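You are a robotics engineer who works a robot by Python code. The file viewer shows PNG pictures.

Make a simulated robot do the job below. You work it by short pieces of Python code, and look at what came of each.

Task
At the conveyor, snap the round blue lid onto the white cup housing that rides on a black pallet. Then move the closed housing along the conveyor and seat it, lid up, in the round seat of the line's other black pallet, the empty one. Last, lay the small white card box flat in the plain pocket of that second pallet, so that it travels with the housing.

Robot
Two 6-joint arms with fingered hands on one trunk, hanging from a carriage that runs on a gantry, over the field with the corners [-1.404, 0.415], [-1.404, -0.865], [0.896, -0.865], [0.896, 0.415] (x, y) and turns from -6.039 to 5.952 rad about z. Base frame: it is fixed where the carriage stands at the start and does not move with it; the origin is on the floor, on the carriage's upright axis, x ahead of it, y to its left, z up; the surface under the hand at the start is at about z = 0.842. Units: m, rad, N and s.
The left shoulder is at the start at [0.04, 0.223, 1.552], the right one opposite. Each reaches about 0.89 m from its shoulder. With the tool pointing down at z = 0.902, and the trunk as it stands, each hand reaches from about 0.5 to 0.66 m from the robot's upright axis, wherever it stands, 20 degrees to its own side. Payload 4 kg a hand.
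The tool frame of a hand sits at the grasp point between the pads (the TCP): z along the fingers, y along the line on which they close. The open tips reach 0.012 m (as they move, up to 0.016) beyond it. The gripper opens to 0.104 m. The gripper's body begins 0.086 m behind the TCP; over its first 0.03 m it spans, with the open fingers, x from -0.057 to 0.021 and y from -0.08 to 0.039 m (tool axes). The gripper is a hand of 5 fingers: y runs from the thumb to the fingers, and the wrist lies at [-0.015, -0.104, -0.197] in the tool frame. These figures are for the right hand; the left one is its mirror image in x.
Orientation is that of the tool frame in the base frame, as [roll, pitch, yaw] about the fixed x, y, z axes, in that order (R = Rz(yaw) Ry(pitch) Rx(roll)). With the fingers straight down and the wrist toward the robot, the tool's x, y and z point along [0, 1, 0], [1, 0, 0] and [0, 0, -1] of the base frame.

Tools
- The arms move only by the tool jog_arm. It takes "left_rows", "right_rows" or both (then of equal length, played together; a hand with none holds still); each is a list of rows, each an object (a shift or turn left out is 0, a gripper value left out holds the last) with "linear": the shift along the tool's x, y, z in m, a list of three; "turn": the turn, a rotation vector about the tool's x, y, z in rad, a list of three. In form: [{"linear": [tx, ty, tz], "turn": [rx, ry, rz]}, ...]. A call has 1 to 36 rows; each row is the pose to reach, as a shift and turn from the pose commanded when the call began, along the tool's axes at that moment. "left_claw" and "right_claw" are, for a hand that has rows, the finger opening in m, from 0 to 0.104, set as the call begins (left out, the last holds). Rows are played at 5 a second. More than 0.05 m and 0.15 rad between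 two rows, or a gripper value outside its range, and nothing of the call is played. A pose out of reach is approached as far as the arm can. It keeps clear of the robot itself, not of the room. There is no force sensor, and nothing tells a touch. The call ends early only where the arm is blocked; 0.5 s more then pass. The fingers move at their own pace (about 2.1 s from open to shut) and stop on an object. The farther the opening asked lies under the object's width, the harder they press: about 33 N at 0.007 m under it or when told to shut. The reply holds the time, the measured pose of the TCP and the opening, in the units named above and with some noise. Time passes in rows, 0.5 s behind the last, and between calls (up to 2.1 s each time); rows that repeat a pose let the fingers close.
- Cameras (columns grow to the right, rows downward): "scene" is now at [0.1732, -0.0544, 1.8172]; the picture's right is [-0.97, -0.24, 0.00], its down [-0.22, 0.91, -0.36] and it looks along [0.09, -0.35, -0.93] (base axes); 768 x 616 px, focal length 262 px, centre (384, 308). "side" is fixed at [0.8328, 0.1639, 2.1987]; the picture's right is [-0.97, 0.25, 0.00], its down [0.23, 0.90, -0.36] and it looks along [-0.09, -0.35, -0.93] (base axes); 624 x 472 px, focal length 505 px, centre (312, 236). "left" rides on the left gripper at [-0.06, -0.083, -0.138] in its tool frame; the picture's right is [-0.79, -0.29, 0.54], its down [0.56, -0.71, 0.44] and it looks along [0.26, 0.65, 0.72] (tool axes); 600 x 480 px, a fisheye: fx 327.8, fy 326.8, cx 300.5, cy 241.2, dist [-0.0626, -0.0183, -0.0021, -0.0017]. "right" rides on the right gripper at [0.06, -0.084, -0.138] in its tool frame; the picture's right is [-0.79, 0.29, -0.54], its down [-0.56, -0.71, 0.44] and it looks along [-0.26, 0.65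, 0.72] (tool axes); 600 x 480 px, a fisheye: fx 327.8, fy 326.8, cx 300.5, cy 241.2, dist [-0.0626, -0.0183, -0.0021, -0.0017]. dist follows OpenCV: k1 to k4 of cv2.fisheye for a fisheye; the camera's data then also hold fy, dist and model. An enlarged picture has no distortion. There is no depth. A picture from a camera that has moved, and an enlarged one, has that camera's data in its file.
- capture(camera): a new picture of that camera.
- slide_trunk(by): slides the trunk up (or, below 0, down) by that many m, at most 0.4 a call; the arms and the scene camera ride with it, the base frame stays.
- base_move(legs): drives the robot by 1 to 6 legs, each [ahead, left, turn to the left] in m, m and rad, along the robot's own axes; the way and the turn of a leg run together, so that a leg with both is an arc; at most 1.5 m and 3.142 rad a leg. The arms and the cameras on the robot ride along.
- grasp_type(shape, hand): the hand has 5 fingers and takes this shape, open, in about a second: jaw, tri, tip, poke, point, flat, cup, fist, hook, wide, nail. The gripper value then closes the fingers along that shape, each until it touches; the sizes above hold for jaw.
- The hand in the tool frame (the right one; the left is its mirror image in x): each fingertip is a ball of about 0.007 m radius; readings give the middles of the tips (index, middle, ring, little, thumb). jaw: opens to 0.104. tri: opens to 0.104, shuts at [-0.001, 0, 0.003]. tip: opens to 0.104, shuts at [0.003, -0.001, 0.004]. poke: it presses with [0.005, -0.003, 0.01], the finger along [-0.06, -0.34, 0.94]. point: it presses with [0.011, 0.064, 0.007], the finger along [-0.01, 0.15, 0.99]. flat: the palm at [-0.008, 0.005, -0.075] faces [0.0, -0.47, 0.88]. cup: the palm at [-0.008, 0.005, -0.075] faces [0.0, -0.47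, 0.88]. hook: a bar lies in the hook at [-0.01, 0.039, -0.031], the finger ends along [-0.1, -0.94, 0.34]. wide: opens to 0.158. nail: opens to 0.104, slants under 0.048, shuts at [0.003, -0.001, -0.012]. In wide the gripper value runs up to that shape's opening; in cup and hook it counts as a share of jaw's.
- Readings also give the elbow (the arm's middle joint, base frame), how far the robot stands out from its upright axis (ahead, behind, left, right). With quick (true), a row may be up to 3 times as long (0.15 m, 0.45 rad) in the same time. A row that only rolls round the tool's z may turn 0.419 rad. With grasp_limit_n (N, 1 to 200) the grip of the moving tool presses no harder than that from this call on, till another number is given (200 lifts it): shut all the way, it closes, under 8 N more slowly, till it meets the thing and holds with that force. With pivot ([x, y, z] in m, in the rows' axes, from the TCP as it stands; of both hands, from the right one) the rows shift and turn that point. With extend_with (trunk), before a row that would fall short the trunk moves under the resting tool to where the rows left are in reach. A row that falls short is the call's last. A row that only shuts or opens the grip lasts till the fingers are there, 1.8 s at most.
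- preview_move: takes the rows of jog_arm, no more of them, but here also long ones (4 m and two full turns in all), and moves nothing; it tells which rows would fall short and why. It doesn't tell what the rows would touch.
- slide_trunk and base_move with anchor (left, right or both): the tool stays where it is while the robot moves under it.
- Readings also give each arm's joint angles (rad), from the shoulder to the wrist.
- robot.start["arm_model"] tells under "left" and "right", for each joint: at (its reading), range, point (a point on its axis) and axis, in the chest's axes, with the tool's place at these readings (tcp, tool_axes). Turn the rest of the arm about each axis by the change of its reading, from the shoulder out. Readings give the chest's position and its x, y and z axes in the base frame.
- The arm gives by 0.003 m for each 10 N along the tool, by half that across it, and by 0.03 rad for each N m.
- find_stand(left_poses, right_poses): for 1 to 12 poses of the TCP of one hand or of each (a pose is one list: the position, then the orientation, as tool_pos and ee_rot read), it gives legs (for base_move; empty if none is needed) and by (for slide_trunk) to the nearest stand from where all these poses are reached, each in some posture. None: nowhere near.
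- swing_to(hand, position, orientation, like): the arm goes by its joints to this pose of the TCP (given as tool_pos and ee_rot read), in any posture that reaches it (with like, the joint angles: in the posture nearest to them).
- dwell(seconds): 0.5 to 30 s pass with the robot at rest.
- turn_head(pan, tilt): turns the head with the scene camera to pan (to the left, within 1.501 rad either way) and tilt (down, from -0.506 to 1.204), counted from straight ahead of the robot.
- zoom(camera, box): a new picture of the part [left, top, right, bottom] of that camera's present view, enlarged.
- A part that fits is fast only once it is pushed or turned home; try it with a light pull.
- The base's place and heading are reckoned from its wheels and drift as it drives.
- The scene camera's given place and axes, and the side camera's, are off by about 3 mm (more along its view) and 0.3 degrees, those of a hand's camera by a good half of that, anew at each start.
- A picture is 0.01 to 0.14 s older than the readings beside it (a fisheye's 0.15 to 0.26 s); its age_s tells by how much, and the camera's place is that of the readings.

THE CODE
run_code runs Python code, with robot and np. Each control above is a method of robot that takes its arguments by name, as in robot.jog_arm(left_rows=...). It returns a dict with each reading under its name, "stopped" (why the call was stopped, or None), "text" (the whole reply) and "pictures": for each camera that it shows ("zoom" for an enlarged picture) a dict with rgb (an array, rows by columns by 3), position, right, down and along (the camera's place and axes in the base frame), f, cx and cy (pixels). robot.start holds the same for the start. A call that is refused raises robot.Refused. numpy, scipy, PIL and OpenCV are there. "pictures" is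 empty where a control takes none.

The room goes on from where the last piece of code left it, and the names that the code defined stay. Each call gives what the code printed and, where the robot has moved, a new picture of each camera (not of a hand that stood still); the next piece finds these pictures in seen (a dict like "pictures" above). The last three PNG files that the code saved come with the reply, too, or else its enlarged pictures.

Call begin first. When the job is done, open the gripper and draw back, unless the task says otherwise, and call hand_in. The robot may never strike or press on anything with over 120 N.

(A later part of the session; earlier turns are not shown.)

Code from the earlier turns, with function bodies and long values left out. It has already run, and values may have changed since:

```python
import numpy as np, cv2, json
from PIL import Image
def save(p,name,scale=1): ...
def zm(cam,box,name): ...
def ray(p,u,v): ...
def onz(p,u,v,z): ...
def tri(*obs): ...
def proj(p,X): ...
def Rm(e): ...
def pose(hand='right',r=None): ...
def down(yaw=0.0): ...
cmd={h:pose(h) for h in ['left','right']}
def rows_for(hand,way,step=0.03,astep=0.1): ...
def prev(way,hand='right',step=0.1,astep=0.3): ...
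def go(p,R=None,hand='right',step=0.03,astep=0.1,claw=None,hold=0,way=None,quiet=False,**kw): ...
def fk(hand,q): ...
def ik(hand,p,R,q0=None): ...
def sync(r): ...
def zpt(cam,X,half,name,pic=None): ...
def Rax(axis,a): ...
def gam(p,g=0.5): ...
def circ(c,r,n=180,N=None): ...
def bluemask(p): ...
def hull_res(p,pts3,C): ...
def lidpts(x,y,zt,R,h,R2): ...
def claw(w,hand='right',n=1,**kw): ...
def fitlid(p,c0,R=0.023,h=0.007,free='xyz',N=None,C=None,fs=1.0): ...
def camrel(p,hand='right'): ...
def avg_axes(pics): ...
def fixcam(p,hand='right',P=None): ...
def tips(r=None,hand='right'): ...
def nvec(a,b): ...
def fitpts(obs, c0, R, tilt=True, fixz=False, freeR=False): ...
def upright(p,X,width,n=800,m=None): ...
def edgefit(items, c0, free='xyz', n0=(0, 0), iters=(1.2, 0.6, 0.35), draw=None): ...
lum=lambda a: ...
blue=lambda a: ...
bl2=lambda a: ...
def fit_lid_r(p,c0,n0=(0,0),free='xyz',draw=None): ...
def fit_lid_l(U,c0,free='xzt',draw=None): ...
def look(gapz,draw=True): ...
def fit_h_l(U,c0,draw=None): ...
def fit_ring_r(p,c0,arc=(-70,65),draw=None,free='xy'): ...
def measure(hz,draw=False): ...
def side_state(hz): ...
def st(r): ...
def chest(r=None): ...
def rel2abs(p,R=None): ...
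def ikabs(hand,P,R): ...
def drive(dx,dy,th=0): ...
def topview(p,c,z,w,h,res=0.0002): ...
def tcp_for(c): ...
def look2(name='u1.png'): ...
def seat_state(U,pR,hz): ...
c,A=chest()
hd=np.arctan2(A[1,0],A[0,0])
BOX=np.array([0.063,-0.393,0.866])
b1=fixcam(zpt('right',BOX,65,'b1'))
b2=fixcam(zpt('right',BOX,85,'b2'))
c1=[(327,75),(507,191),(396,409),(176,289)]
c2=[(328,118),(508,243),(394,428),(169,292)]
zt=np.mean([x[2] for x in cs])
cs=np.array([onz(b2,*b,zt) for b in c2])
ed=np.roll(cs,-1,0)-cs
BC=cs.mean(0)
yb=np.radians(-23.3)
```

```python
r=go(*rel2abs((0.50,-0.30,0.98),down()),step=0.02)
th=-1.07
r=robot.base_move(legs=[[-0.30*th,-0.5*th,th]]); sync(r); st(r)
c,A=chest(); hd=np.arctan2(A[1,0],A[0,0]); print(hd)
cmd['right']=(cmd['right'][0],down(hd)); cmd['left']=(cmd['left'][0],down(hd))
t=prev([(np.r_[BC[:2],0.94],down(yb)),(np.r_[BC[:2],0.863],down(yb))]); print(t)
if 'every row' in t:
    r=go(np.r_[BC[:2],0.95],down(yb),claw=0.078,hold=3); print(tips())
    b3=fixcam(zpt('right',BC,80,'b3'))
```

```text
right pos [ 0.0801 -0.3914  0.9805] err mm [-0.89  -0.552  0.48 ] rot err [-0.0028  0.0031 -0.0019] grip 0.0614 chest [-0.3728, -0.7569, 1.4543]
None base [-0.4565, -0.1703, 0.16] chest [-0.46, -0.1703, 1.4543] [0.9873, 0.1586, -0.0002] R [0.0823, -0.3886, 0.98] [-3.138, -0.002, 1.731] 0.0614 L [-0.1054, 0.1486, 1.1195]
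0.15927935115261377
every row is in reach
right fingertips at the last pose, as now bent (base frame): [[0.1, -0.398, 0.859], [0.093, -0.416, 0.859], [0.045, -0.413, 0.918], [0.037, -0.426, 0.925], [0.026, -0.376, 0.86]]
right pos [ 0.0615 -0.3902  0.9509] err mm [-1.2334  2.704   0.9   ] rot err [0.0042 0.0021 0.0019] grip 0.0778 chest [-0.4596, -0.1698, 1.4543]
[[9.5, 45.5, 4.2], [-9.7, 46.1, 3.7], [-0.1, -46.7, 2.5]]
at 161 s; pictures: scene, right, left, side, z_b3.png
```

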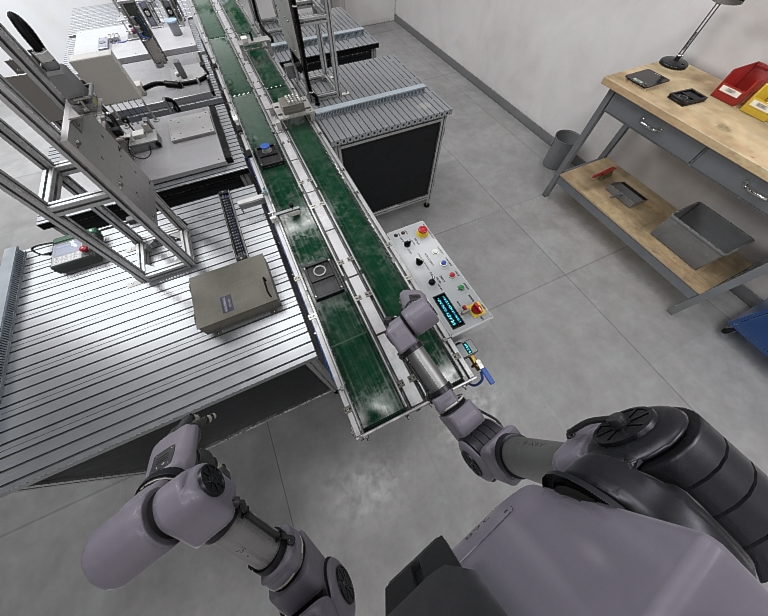

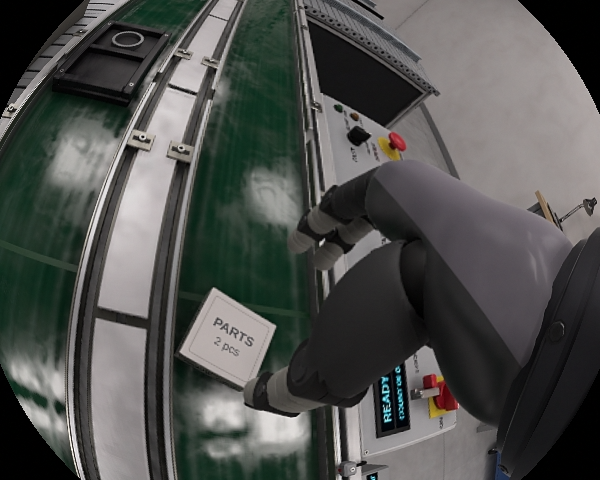

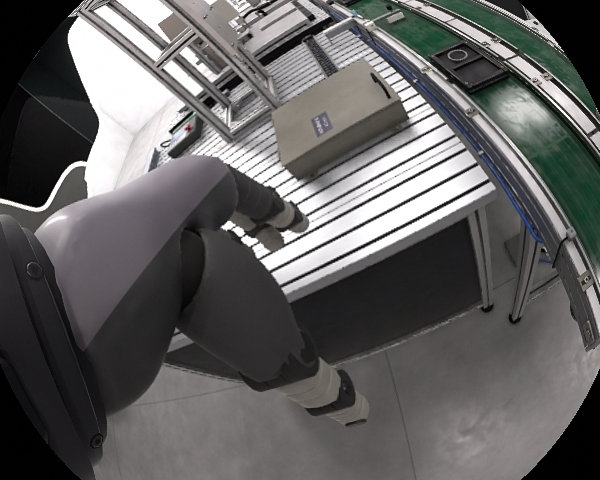

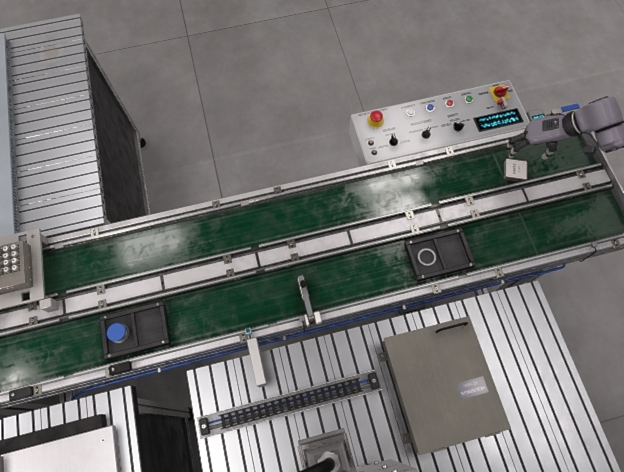

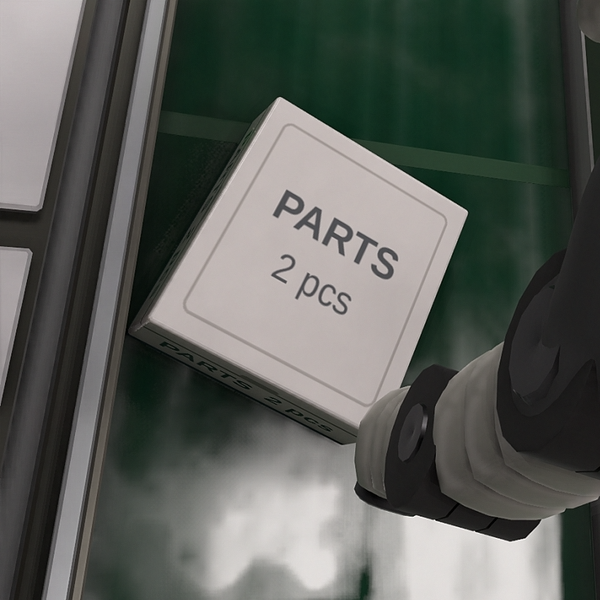

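```python
k=np.array([onz(b3,*uv,0.865) for uv in [(146,319),(279,96),(468,211)]]); print(k)
BC=(k[0]+k[2])/2; e1=k[1]-k[0]; e2=k[1]-k[2]; print(BC,np.linalg.norm(e1),np.linalg.norm(e2),np.degrees(np.arctan2(e1[1],e1[0])),np.degrees(np.arctan2(e2[1],e2[0]))-90)
yb=(np.arctan2(e1[1],e1[0])+np.arctan2(e2[1],e2[0])-np.pi/2)/2
Rg=down(yb); Pg=np.r_[BC[:2],0.8625]+Rg@np.array([0.0005,0.0025,0])
r=go(None,way=[(Pg+[0,0,0.03],Rg),(Pg,Rg)],step=0.008,hold=2); print(tips())
b4=fixcam(zpt('right',BC,85,'b4')); zm('side',[490,148,542,190],'bs')
```

```text
[[ 0.0449 -0.3513  0.865 ]
 [ 0.0997 -0.3756  0.865 ]
 [ 0.076  -0.4303  0.865 ]]
[ 0.0604 -0.3908  0.865 ] 0.05994771507801319 0.059676637461196246 -23.871603745714935 -23.43704835103121
right pos [ 0.0624 -0.3896  0.8611] err mm [-0.5291  1.7731 -1.4   ] rot err [0.0033 0.0025 0.0001] grip 0.0778 chest [-0.4597, -0.1698, 1.4543]
[[9.5, 45.5, 4.2], [-9.7, 46.1, 3.7], [-0.1, -46.7, 2.5]]
at 164 s; pictures: scene, right, side, z_b4.png, z_bs.png
```

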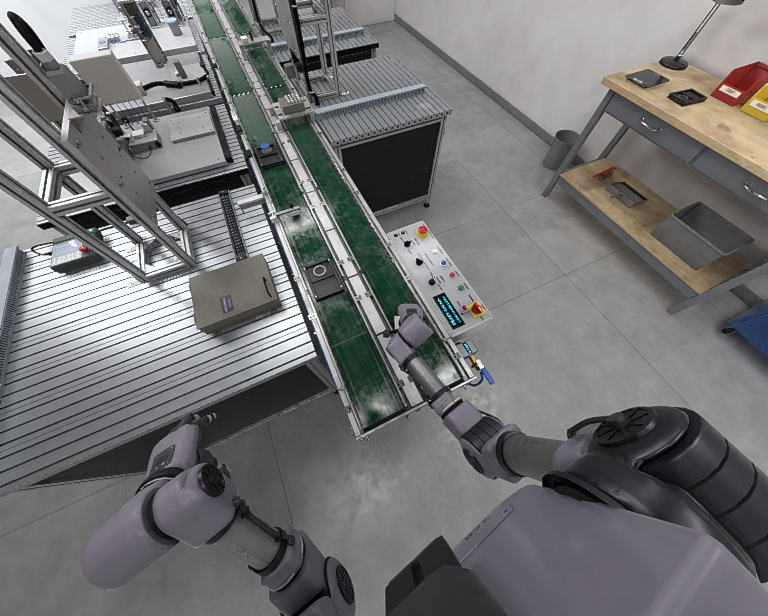

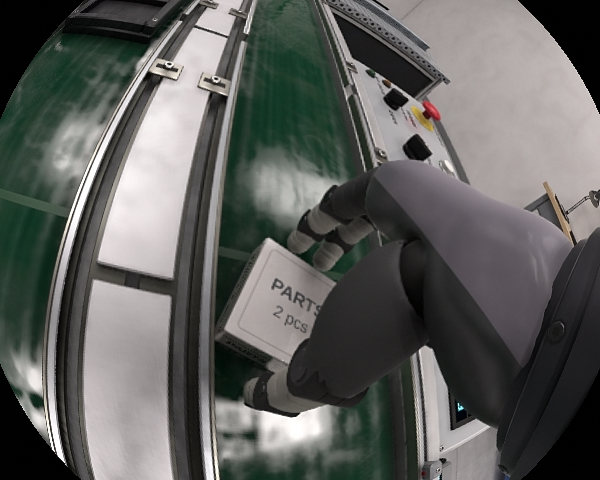

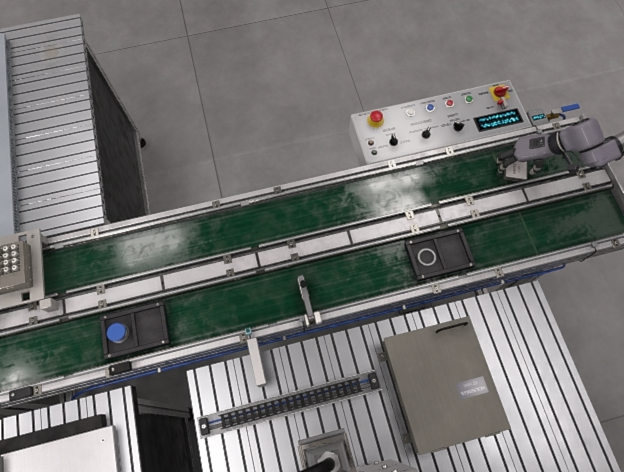

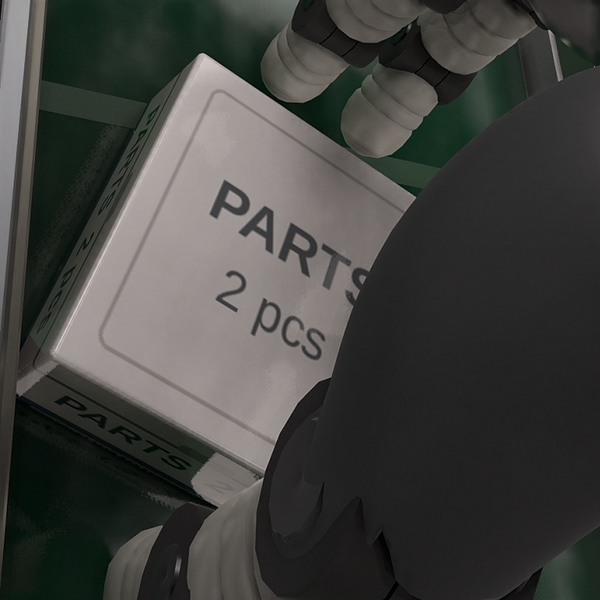

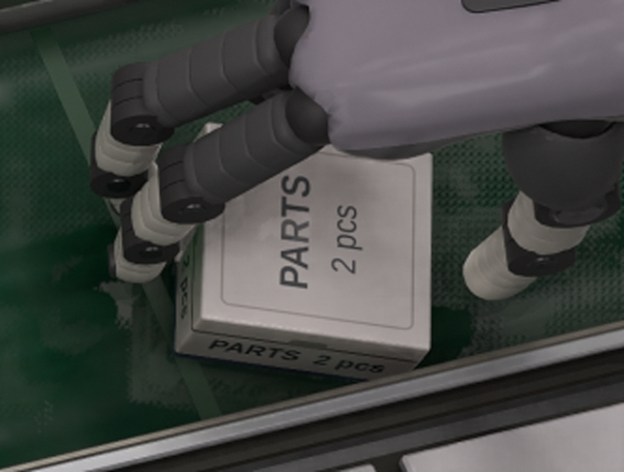

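```python
r=claw(0.0,n=6,grasp_limit_n=8); print(r['right_grip_width'],tips())
b5=fixcam(zm('right',[195,215,365,385],'b5'))
r=go(Pg+[0,0,0.03],Rg,step=0.004,hold=2); print(tips())
b6=fixcam(zm('right',[195,215,365,385],'b6')); zm('side',[490,143,552,190],'bs')
```

```text
0.0545 [[9.6, 35.4, 3.7], [-9.5, 35.0, 3.4], [0.0, -35.2, 2.5]]
right pos [ 0.0628 -0.3884  0.8916] err mm [-0.1291  2.9731 -0.9   ] rot err [0.0033 0.0025 0.0001] grip 0.0545 chest [-0.4596, -0.1698, 1.4543]
[[9.6, 35.4, 3.7], [-9.5, 35.0, 3.4], [0.0, -35.2, 2.5]]
at 168 s; pictures: scene, right, side, z_b5.png, z_b6.png, z_bs.png
```

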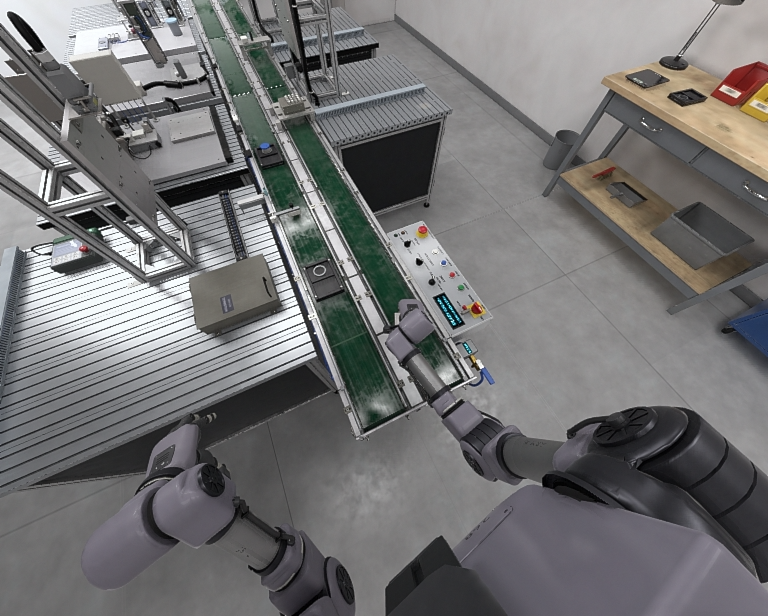

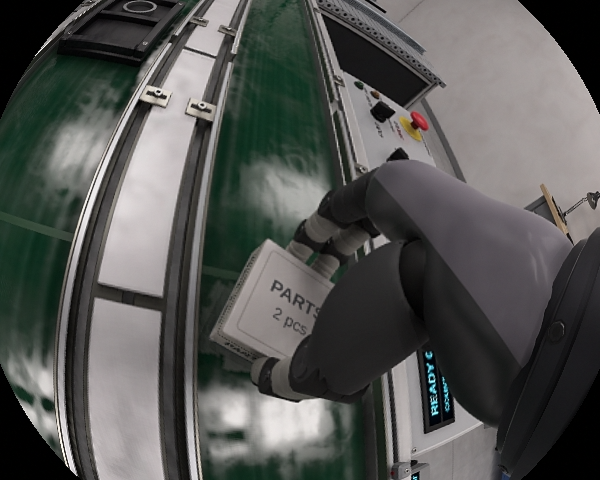

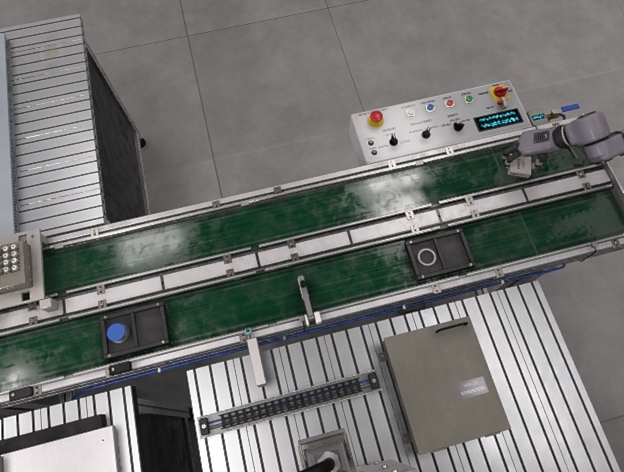

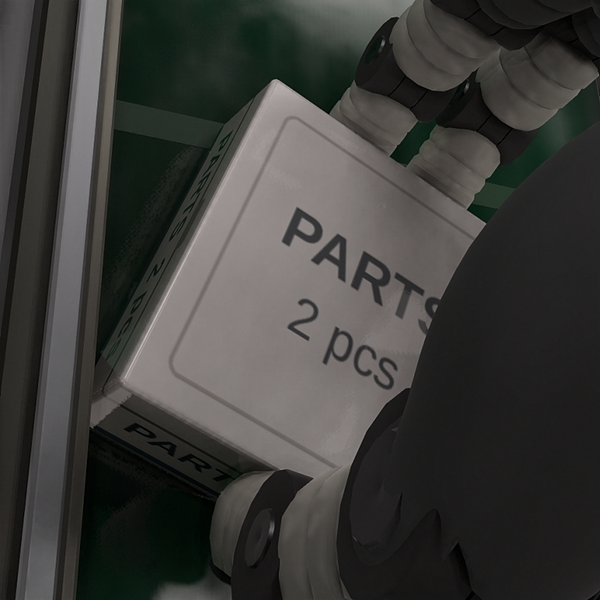

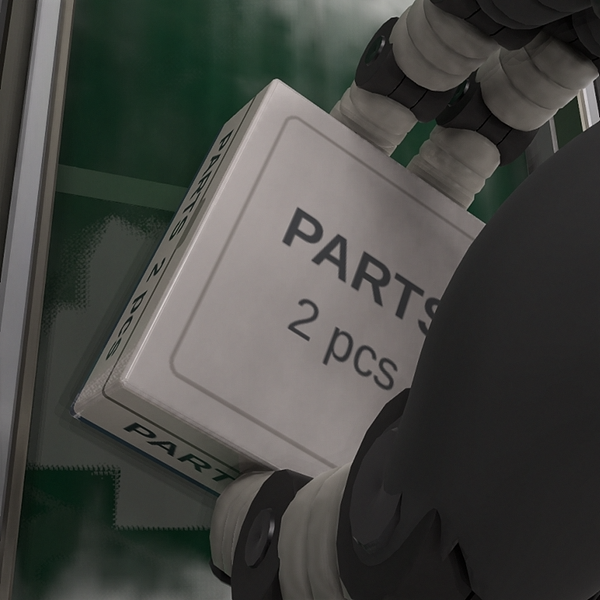

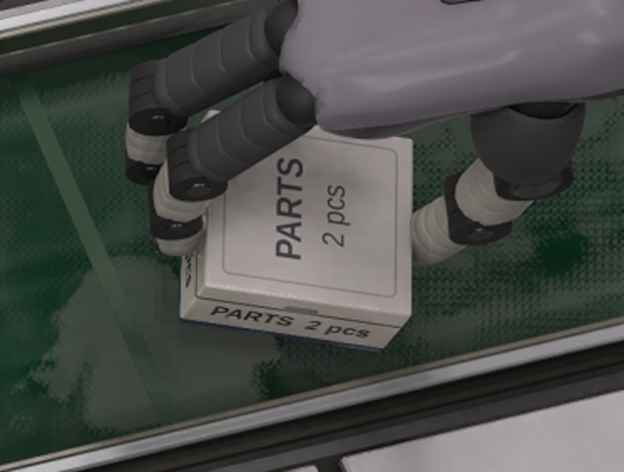

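```python
def box_in_tool(p,Pose,z):
    k=np.array([Pose[1].T@(onz(p,*uv,z)-Pose[0]) for uv in [(120,380),(275,78),(484,222),(265,462)]]); return k
kb=box_in_tool(b5,(Pg,Rg),0.865); print(kb*1000)
e1=kb[1]-kb[0]; ang_b=np.arctan2(-e1[0],e1[1]); print(np.linalg.norm(e1),np.degrees(ang_b),np.degrees(np.arctan2(-(kb[2]-kb[1])[1],-(kb[2]-kb[1])[0])))
e1/=np.linalg.norm(e1); T_box=(kb[0]+kb[1])/2+0.03*np.array([-e1[1],e1[0],0]); print(T_box*1000)
r=go(None,way=[(Pg+[0,0,0.14],Rg),rel2abs((0.50,-0.30,1.01),down())],step=0.012,astep=0.06)
th=1.22-hd
r=robot.base_move(legs=[[-0.30*th,-0.5*th,th]]); sync(r); st(r)
```

```text
[[ 29.3399 -32.8514  -2.5   ]
 [ 28.9754  26.7153  -2.5   ]
 [-19.1579  26.6604  -2.5   ]
 [  4.9157 -32.8197  -2.5   ]]
0.059567875502348974 0.3506331599044025 0.06540232436708768
[-0.8418 -3.2516 -2.5   ]
right pos [ 0.0813 -0.3849  1.0107] err mm [-0.219  1.92   0.65 ] rot err [ 0.0007  0.0018 -0.0049] grip 0.0544 chest [-0.4598, -0.17, 1.4548]
None base [-0.3699, -0.7558, 1.219] chest [-0.3705, -0.7523, 1.4551] [0.3465, 0.938, -0.0001] R [0.0823, -0.3874, 1.0093] [3.14, -0.001, 2.791] 0.0544 L [-0.4746, -0.2884, 1.1201]
at 176 s; pictures: scene, right, left, side
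```

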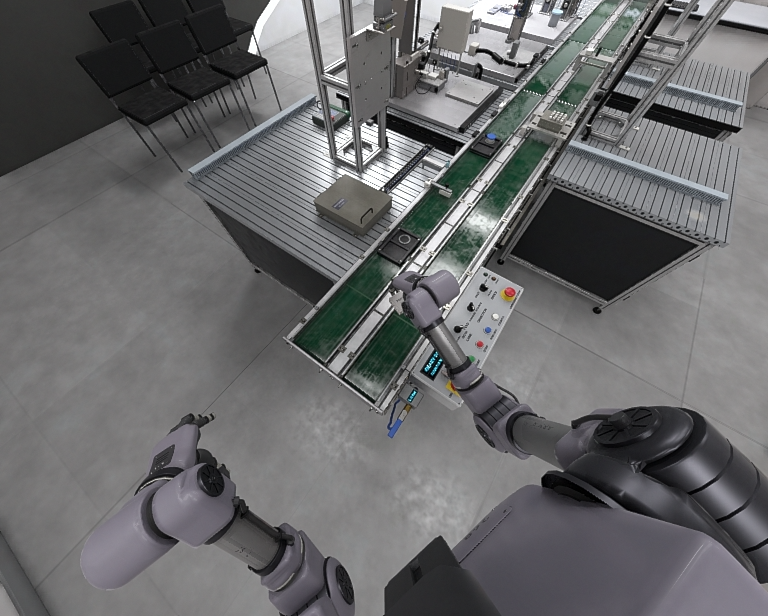

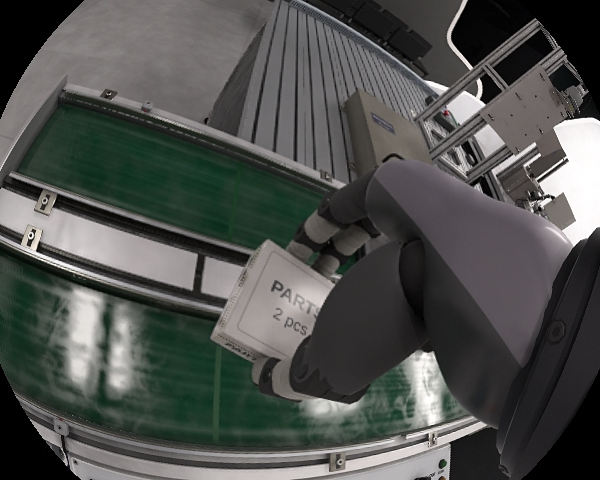

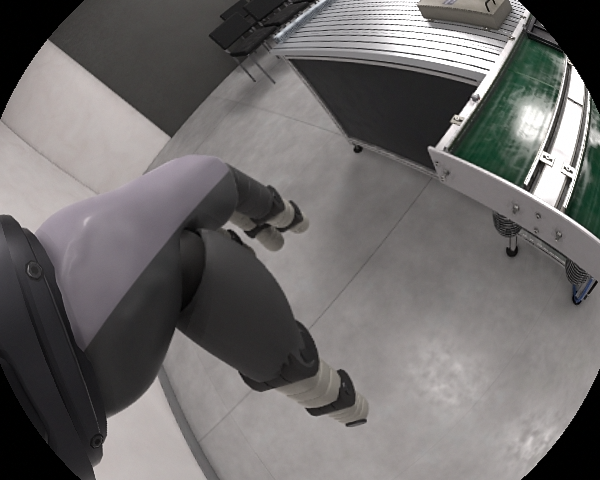

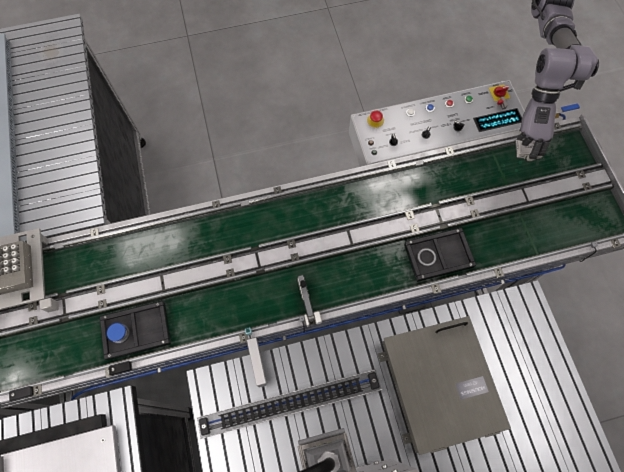

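```python
r=drive(1.134,0.18)
c,A=chest(); hd=np.arctan2(A[1,0],A[0,0]); print(hd)
cmd['right']=(cmd['right'][0],down(hd)); cmd['left']=(cmd['left'][0],down(hd))
Rq=down(np.pi/2)
t=prev([((1.26,-0.19,0.96),Rq),((1.19,-0.193,0.93),Rq),((1.19,-0.193,0.875),Rq)]); print(t)
r=go((1.27,-0.19,0.96),Rq,step=0.012,astep=0.06,hold=2)
pq=fixcam(robot.capture(camera='right')['pictures']['right'])
img,f2=topview(pq,[1.23,-0.196],0.867,0.2,0.15); save(gam(img,0.55),'u1.png')
```

```text
None base [0.7659, -0.559, 1.232] chest [0.768, -0.5628, 1.454] [0.3337, 0.9427, -0.0002] R [1.2161, -0.1912, 1.0098] [-3.14, -0.003, 2.804] 0.0543 L [0.658, -0.0991, 1.12]
1.2305773809346972
every row is in reach
right fingertips at the last pose, as now bent (base frame): [[1.181, -0.158, 0.871], [1.2, -0.159, 0.871], [1.218, -0.198, 0.94], [1.234, -0.199, 0.946], [1.191, -0.228, 0.872]]
right pos [ 1.2714 -0.1904  0.9599] err mm [ 1.4 -0.4 -0.1] rot err [-0.0036  0.003  -0.0006] grip 0.0543 chest [0.7697, -0.5617, 1.4542]
at 184 s; pictures: scene, right, left, side, u1.png
```

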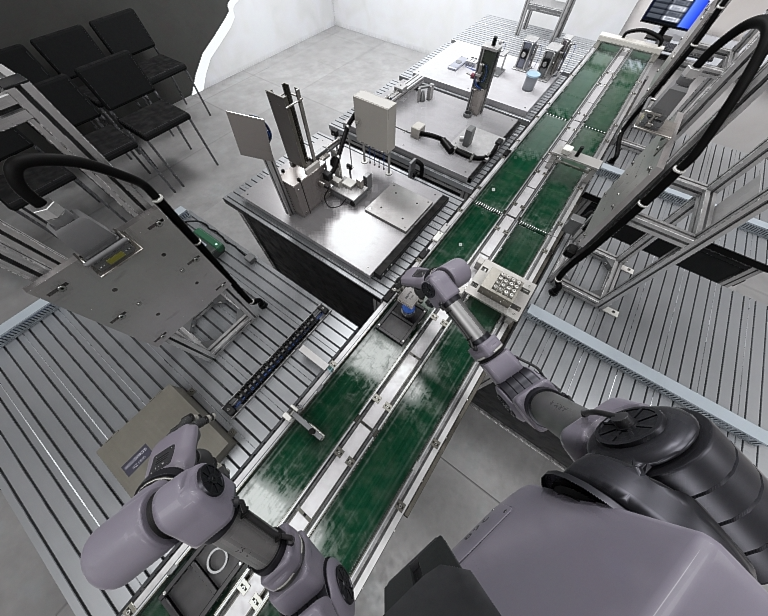

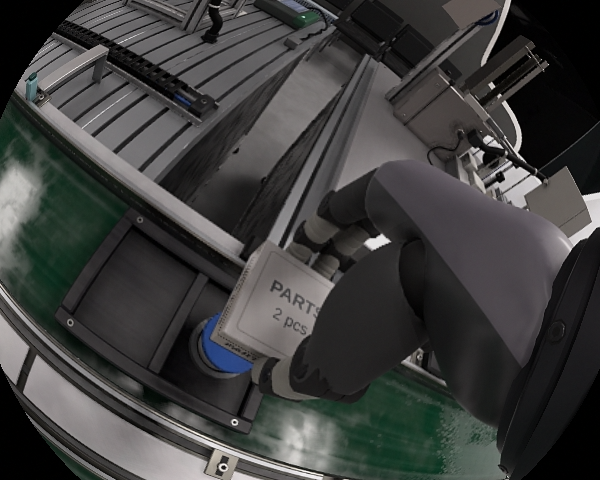

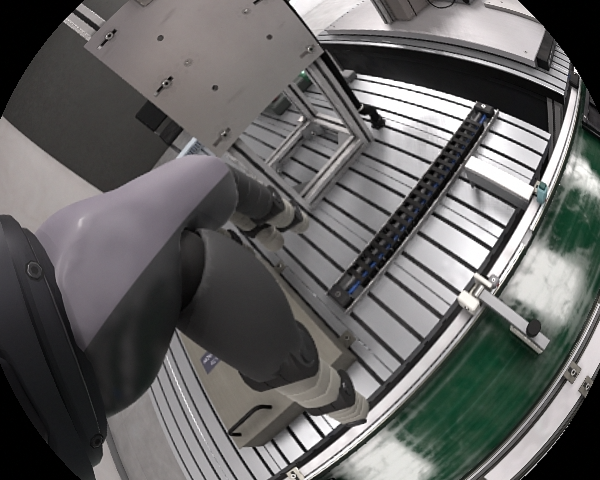

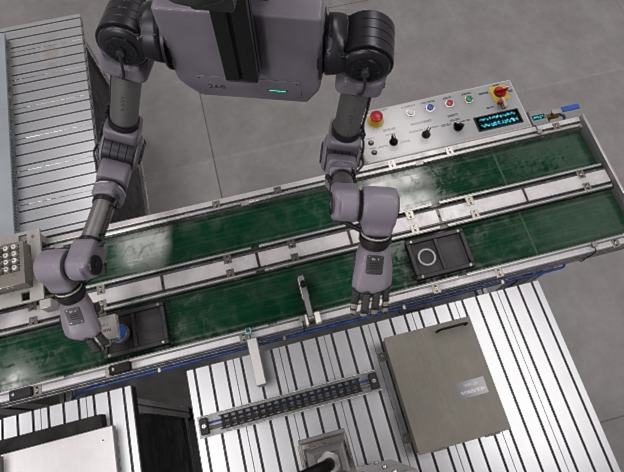

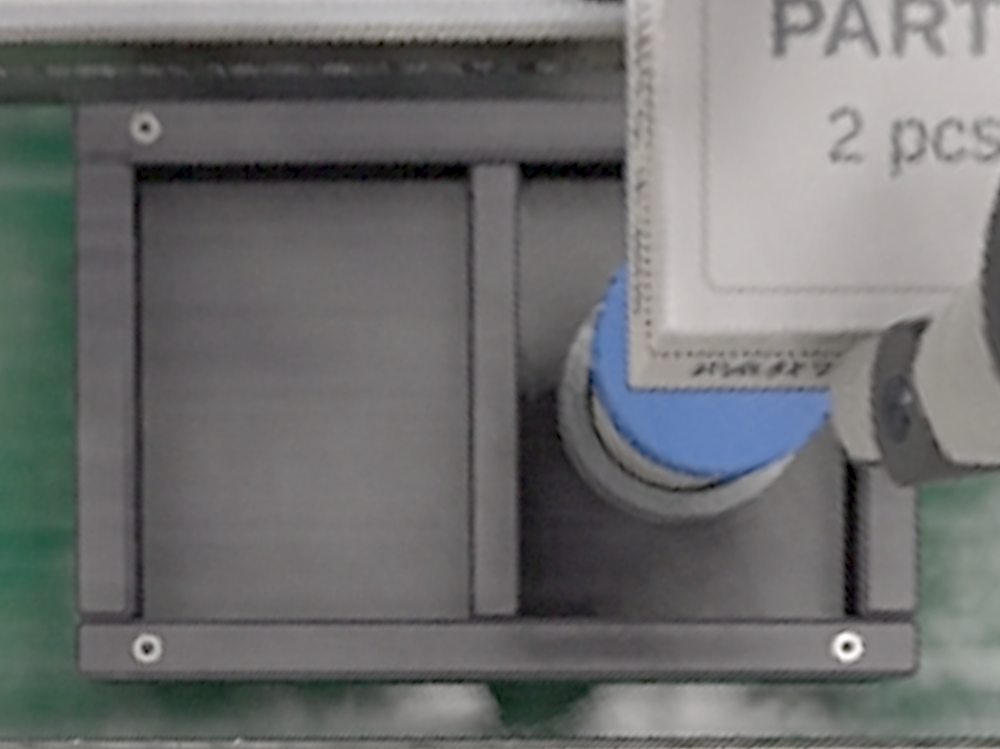

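```python
PK=f2(303.5,388); print(PK)
Rq=down(np.pi/2+0.003)
def tcp_box(zb): return np.r_[PK[:2],zb+0.022]-Rq@T_box
way=[rel2abs((0.45,0.18,1.09),Rax([0,0,1],-0.5)@Rax([0,1,0],-0.4)@down()),rel2abs((0.49,0.05,1.01),Rax([0,0,1],-0.95)@Rax([0,1,0],-0.8)@down())]
t=prev(way,'left'); print(t[:60])
if 'every row' in t: r=go(None,way=way,hand='left',hold=1)
r=go(None,way=[(tcp_box(0.93),Rq),(tcp_box(0.873),Rq)],step=0.008,hold=2)
def look3(zb):
    L=zpt('left',np.r_[PK[:2],0.878],42,'Lh'); U=upright(L,np.r_[PK[:2],0.878],0.13,1000,700); save(gam(U,0.6),'u1.png')
    pq=fixcam(zm('right',[120,160,400,440],'l2'))
    img,f=topview(pq,PK,0.867,0.12,0.13,0.00015); img=gam(img,0.55).copy()
    cb=cmd['right'][0]+Rq@T_box
    for dx,dy,col in [(0.03,0.03,(255,0,0)),(0.0339,0.0454,(0,255,255))]:
        cc=cb if dx==0.03 else PK
        a=(int(400+(cc[0]-PK[0]-dx)/0.00015),int(433-(cc[1]-PK[1]+dy)/0.00015)); b=(int(400+(cc[0]-PK[0]+dx)/0.00015),int(433-(cc[1]-PK[1]-dy)/0.00015))
        cv2.rectangle(img,a,b,col,1)
    save(img,'u2.png'); save(gam(U,0.6),'u1.png'); zm('side',[105,297,175,350],'ps')
look3(0.873)
```

```text
[ 1.1907 -0.1987  0.867 ]
every row is in reach
left fingertips at the last pose, as n
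left pos [ 0.8862 -0.0831  1.0099] err mm [ 0.122 -0.008 -0.1  ] rot err [ 0.001  -0.0034  0.0056] grip 0.1036 chest [0.7697, -0.5617, 1.4542]
right pos [ 1.1903 -0.1957  0.8928] err mm [ 0.4515 -0.2491  0.3   ] rot err [-0.0066  0.003   0.0056] grip 0.0539 chest [0.7697, -0.5616, 1.4542]
at 192 s; pictures: scene, right, left, side, u2.png, u1.png, z_ps.png
```

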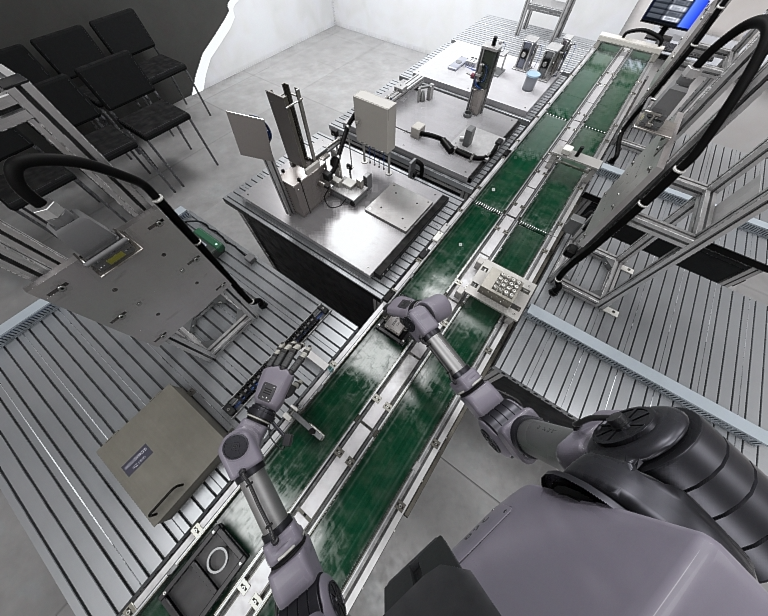

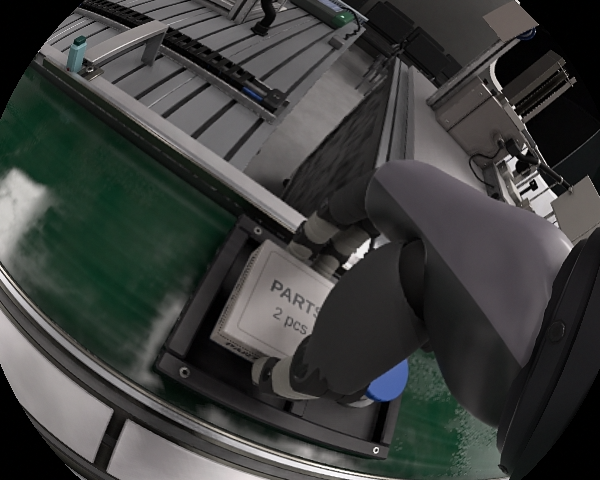

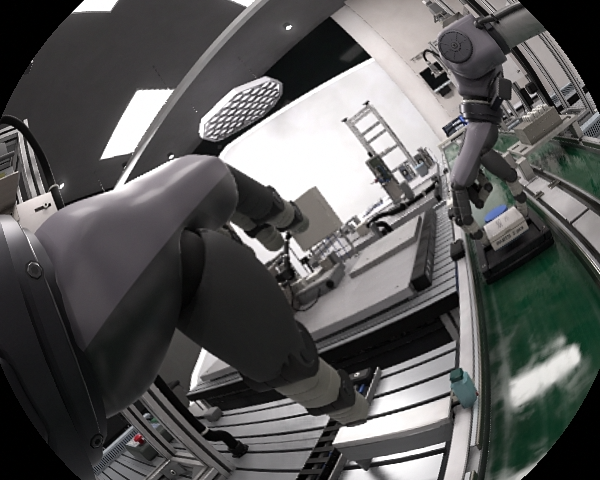

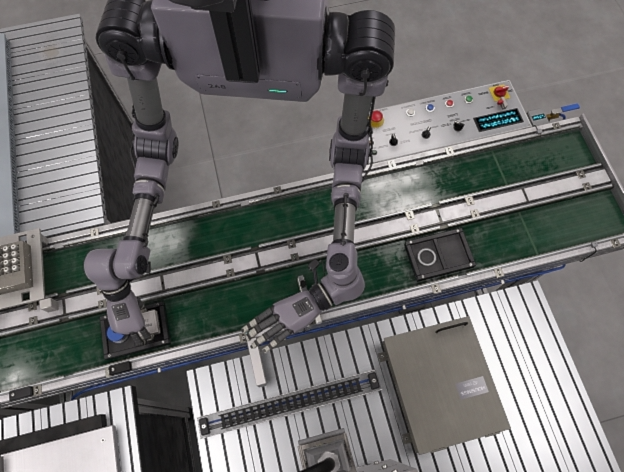

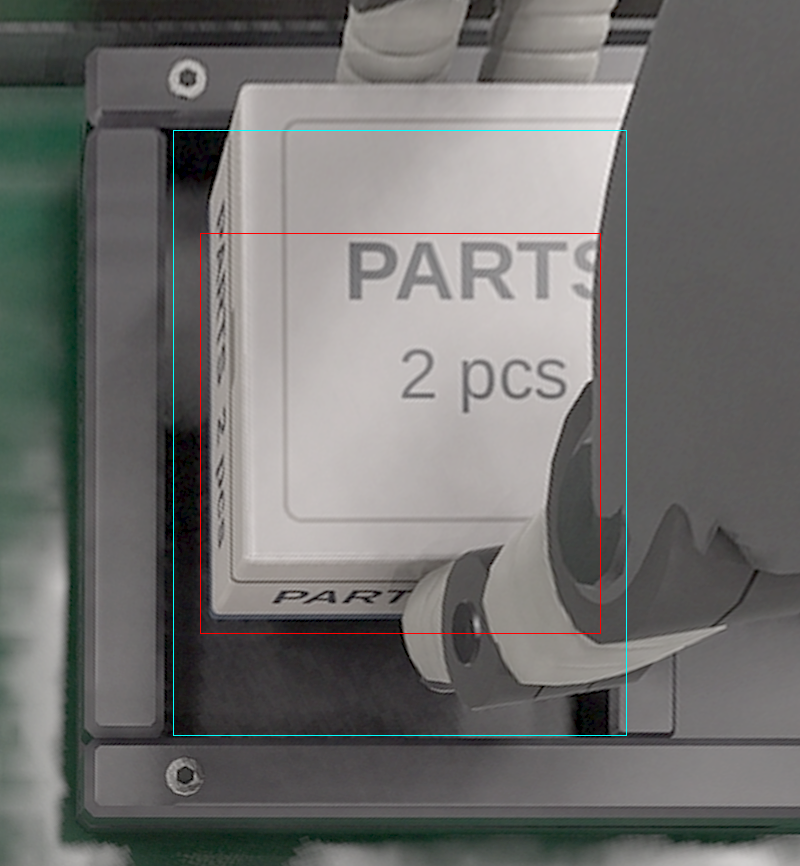

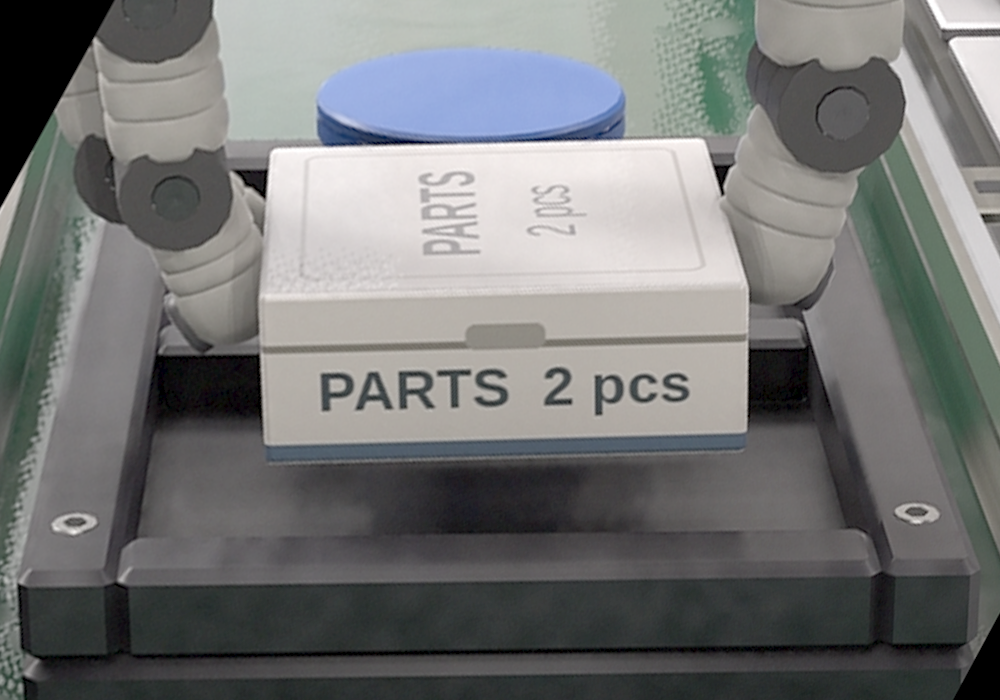

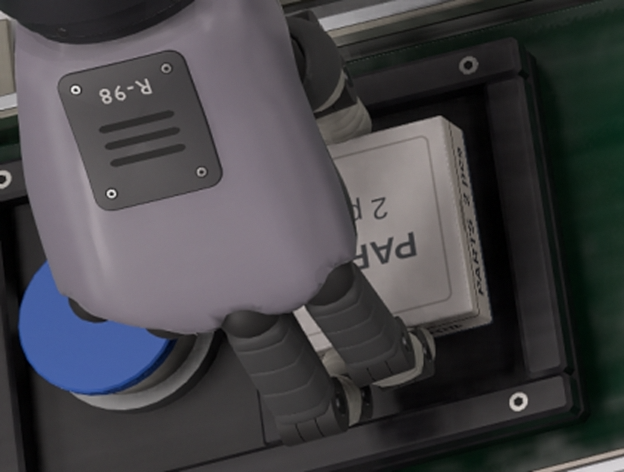

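```python
PK=PK+[-0.0012,0.0004,0]
r=go(None,way=[(tcp_box(0.871),Rq),(tcp_box(0.858),Rq)],step=0.002,hold=2); print(tips())
look3(0.858)
```

```text
right pos [ 1.1893 -0.1952  0.877 ] err mm [ 0.6515 -0.1491 -0.5   ] rot err [-0.0066  0.003   0.0056] grip 0.0542 chest [0.7696, -0.5617, 1.4542]
[[9.6, 35.4, 3.7], [-9.6, 35.5, 4.5], [0.1, -34.6, 3.2]]
at 194 s; pictures: scene, right, side, u2.png, u1.png, z_ps.png
```

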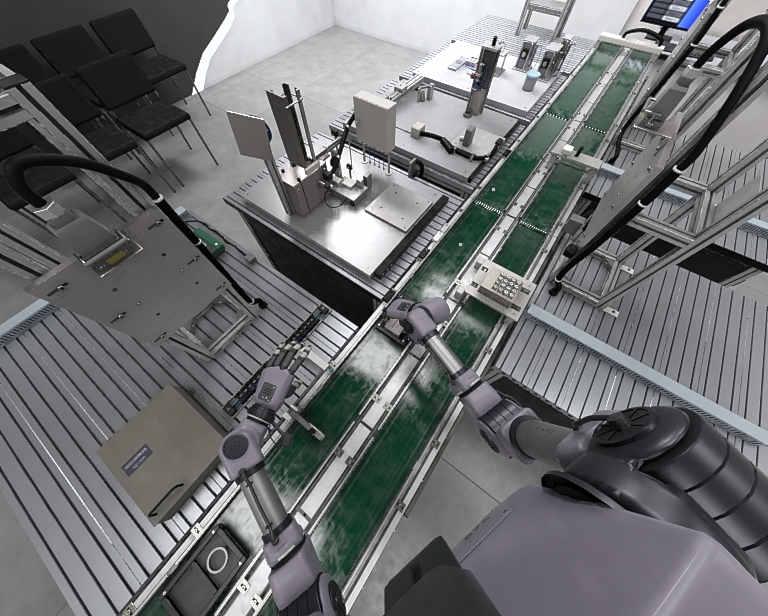

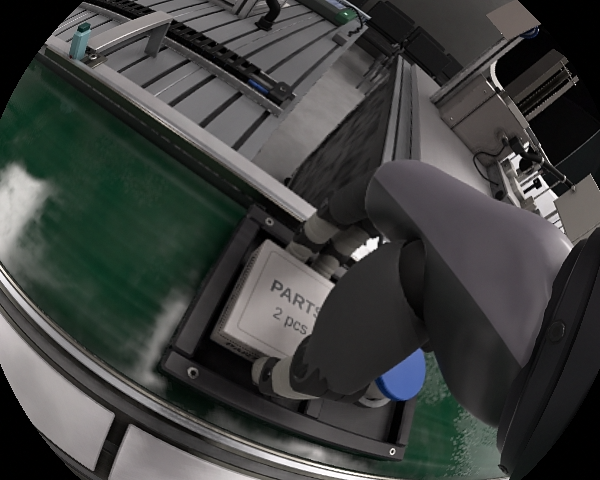

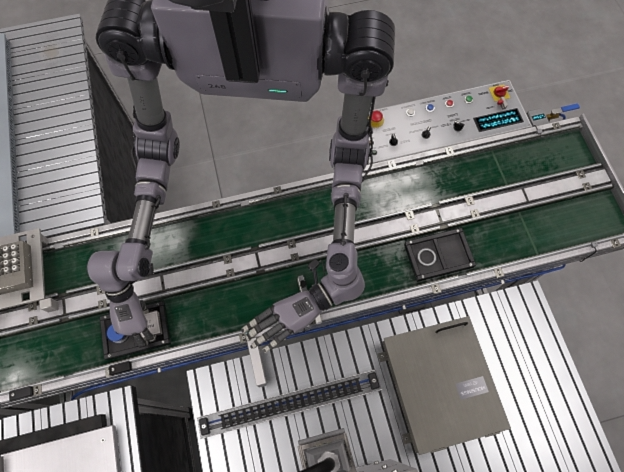

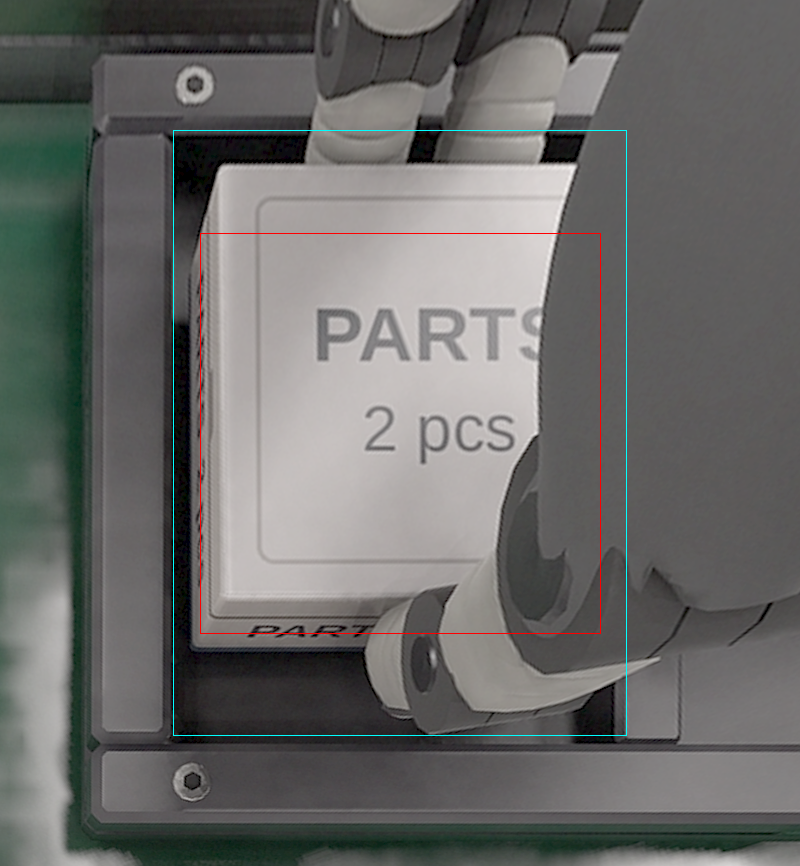

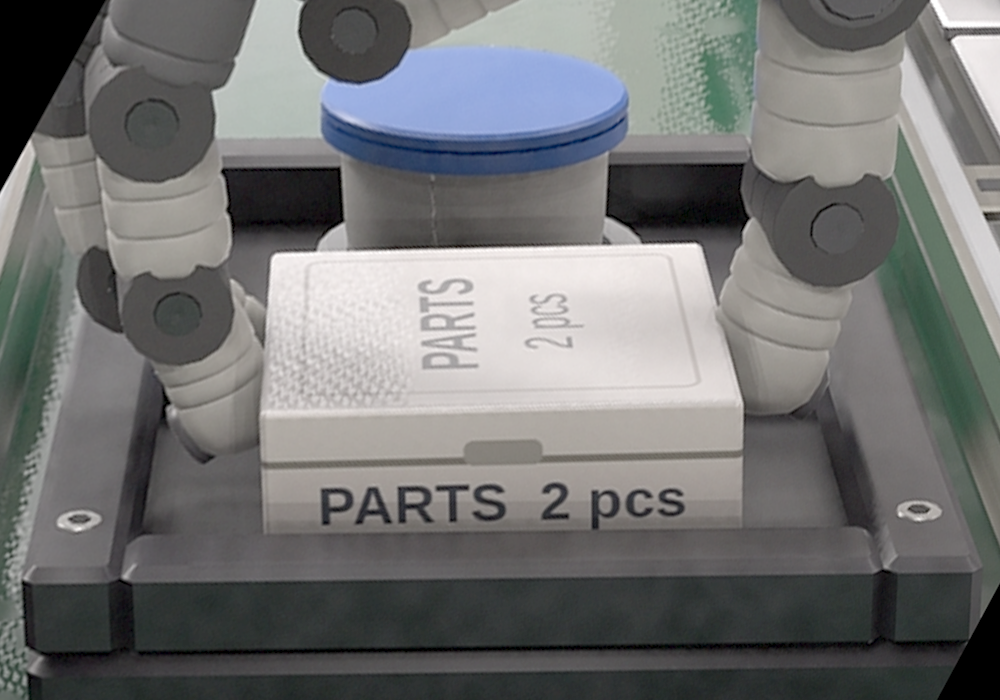

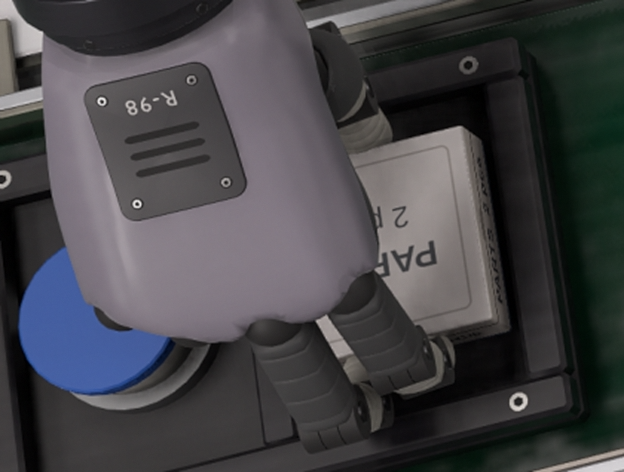

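```python
PK=PK+[0,0.0015,0]
r=go(tcp_box(0.8555),Rq,step=0.001,hold=2); print(tips())
look3(0.856); Image.open('u1.png').save('u3.png')
r=claw(0.063,n=4); print(r['right_grip_width'],tips())
r=go(tcp_box(0.8595),Rq,step=0.001,hold=1,quiet=True)
r=claw(0.07,n=3)
r=go(tcp_box(0.885),Rq,step=0.004,quiet=True)
r=go(tcp_box(0.95)+[0.07,0,0],Rq,step=0.012,hold=2,claw=0.09)
look3(0.856)
```

```text
right pos [ 1.1885 -0.1933  0.8751] err mm [-0.1485  0.2509  0.1   ] rot err [-0.0066  0.003   0.0056] grip 0.0547 chest [0.7697, -0.5617, 1.4542]
[[9.6, 35.4, 3.7], [-9.6, 35.5, 4.5], [0.1, -34.6, 3.2]]
0.0635 [[9.0, 38.9, 3.8], [-10.2, 37.9, 3.6], [-0.5, -40.2, 2.8]]
right pos [ 1.2596 -0.1924  0.9689] err mm [ 0.9515  1.1509 -0.6   ] rot err [-0.0066  0.003   0.0056] grip 0.0904 chest [0.7697, -0.5617, 1.4542]
at 204 s; pictures: scene, right, side, u2.png, u1.png, z_ps.png
```

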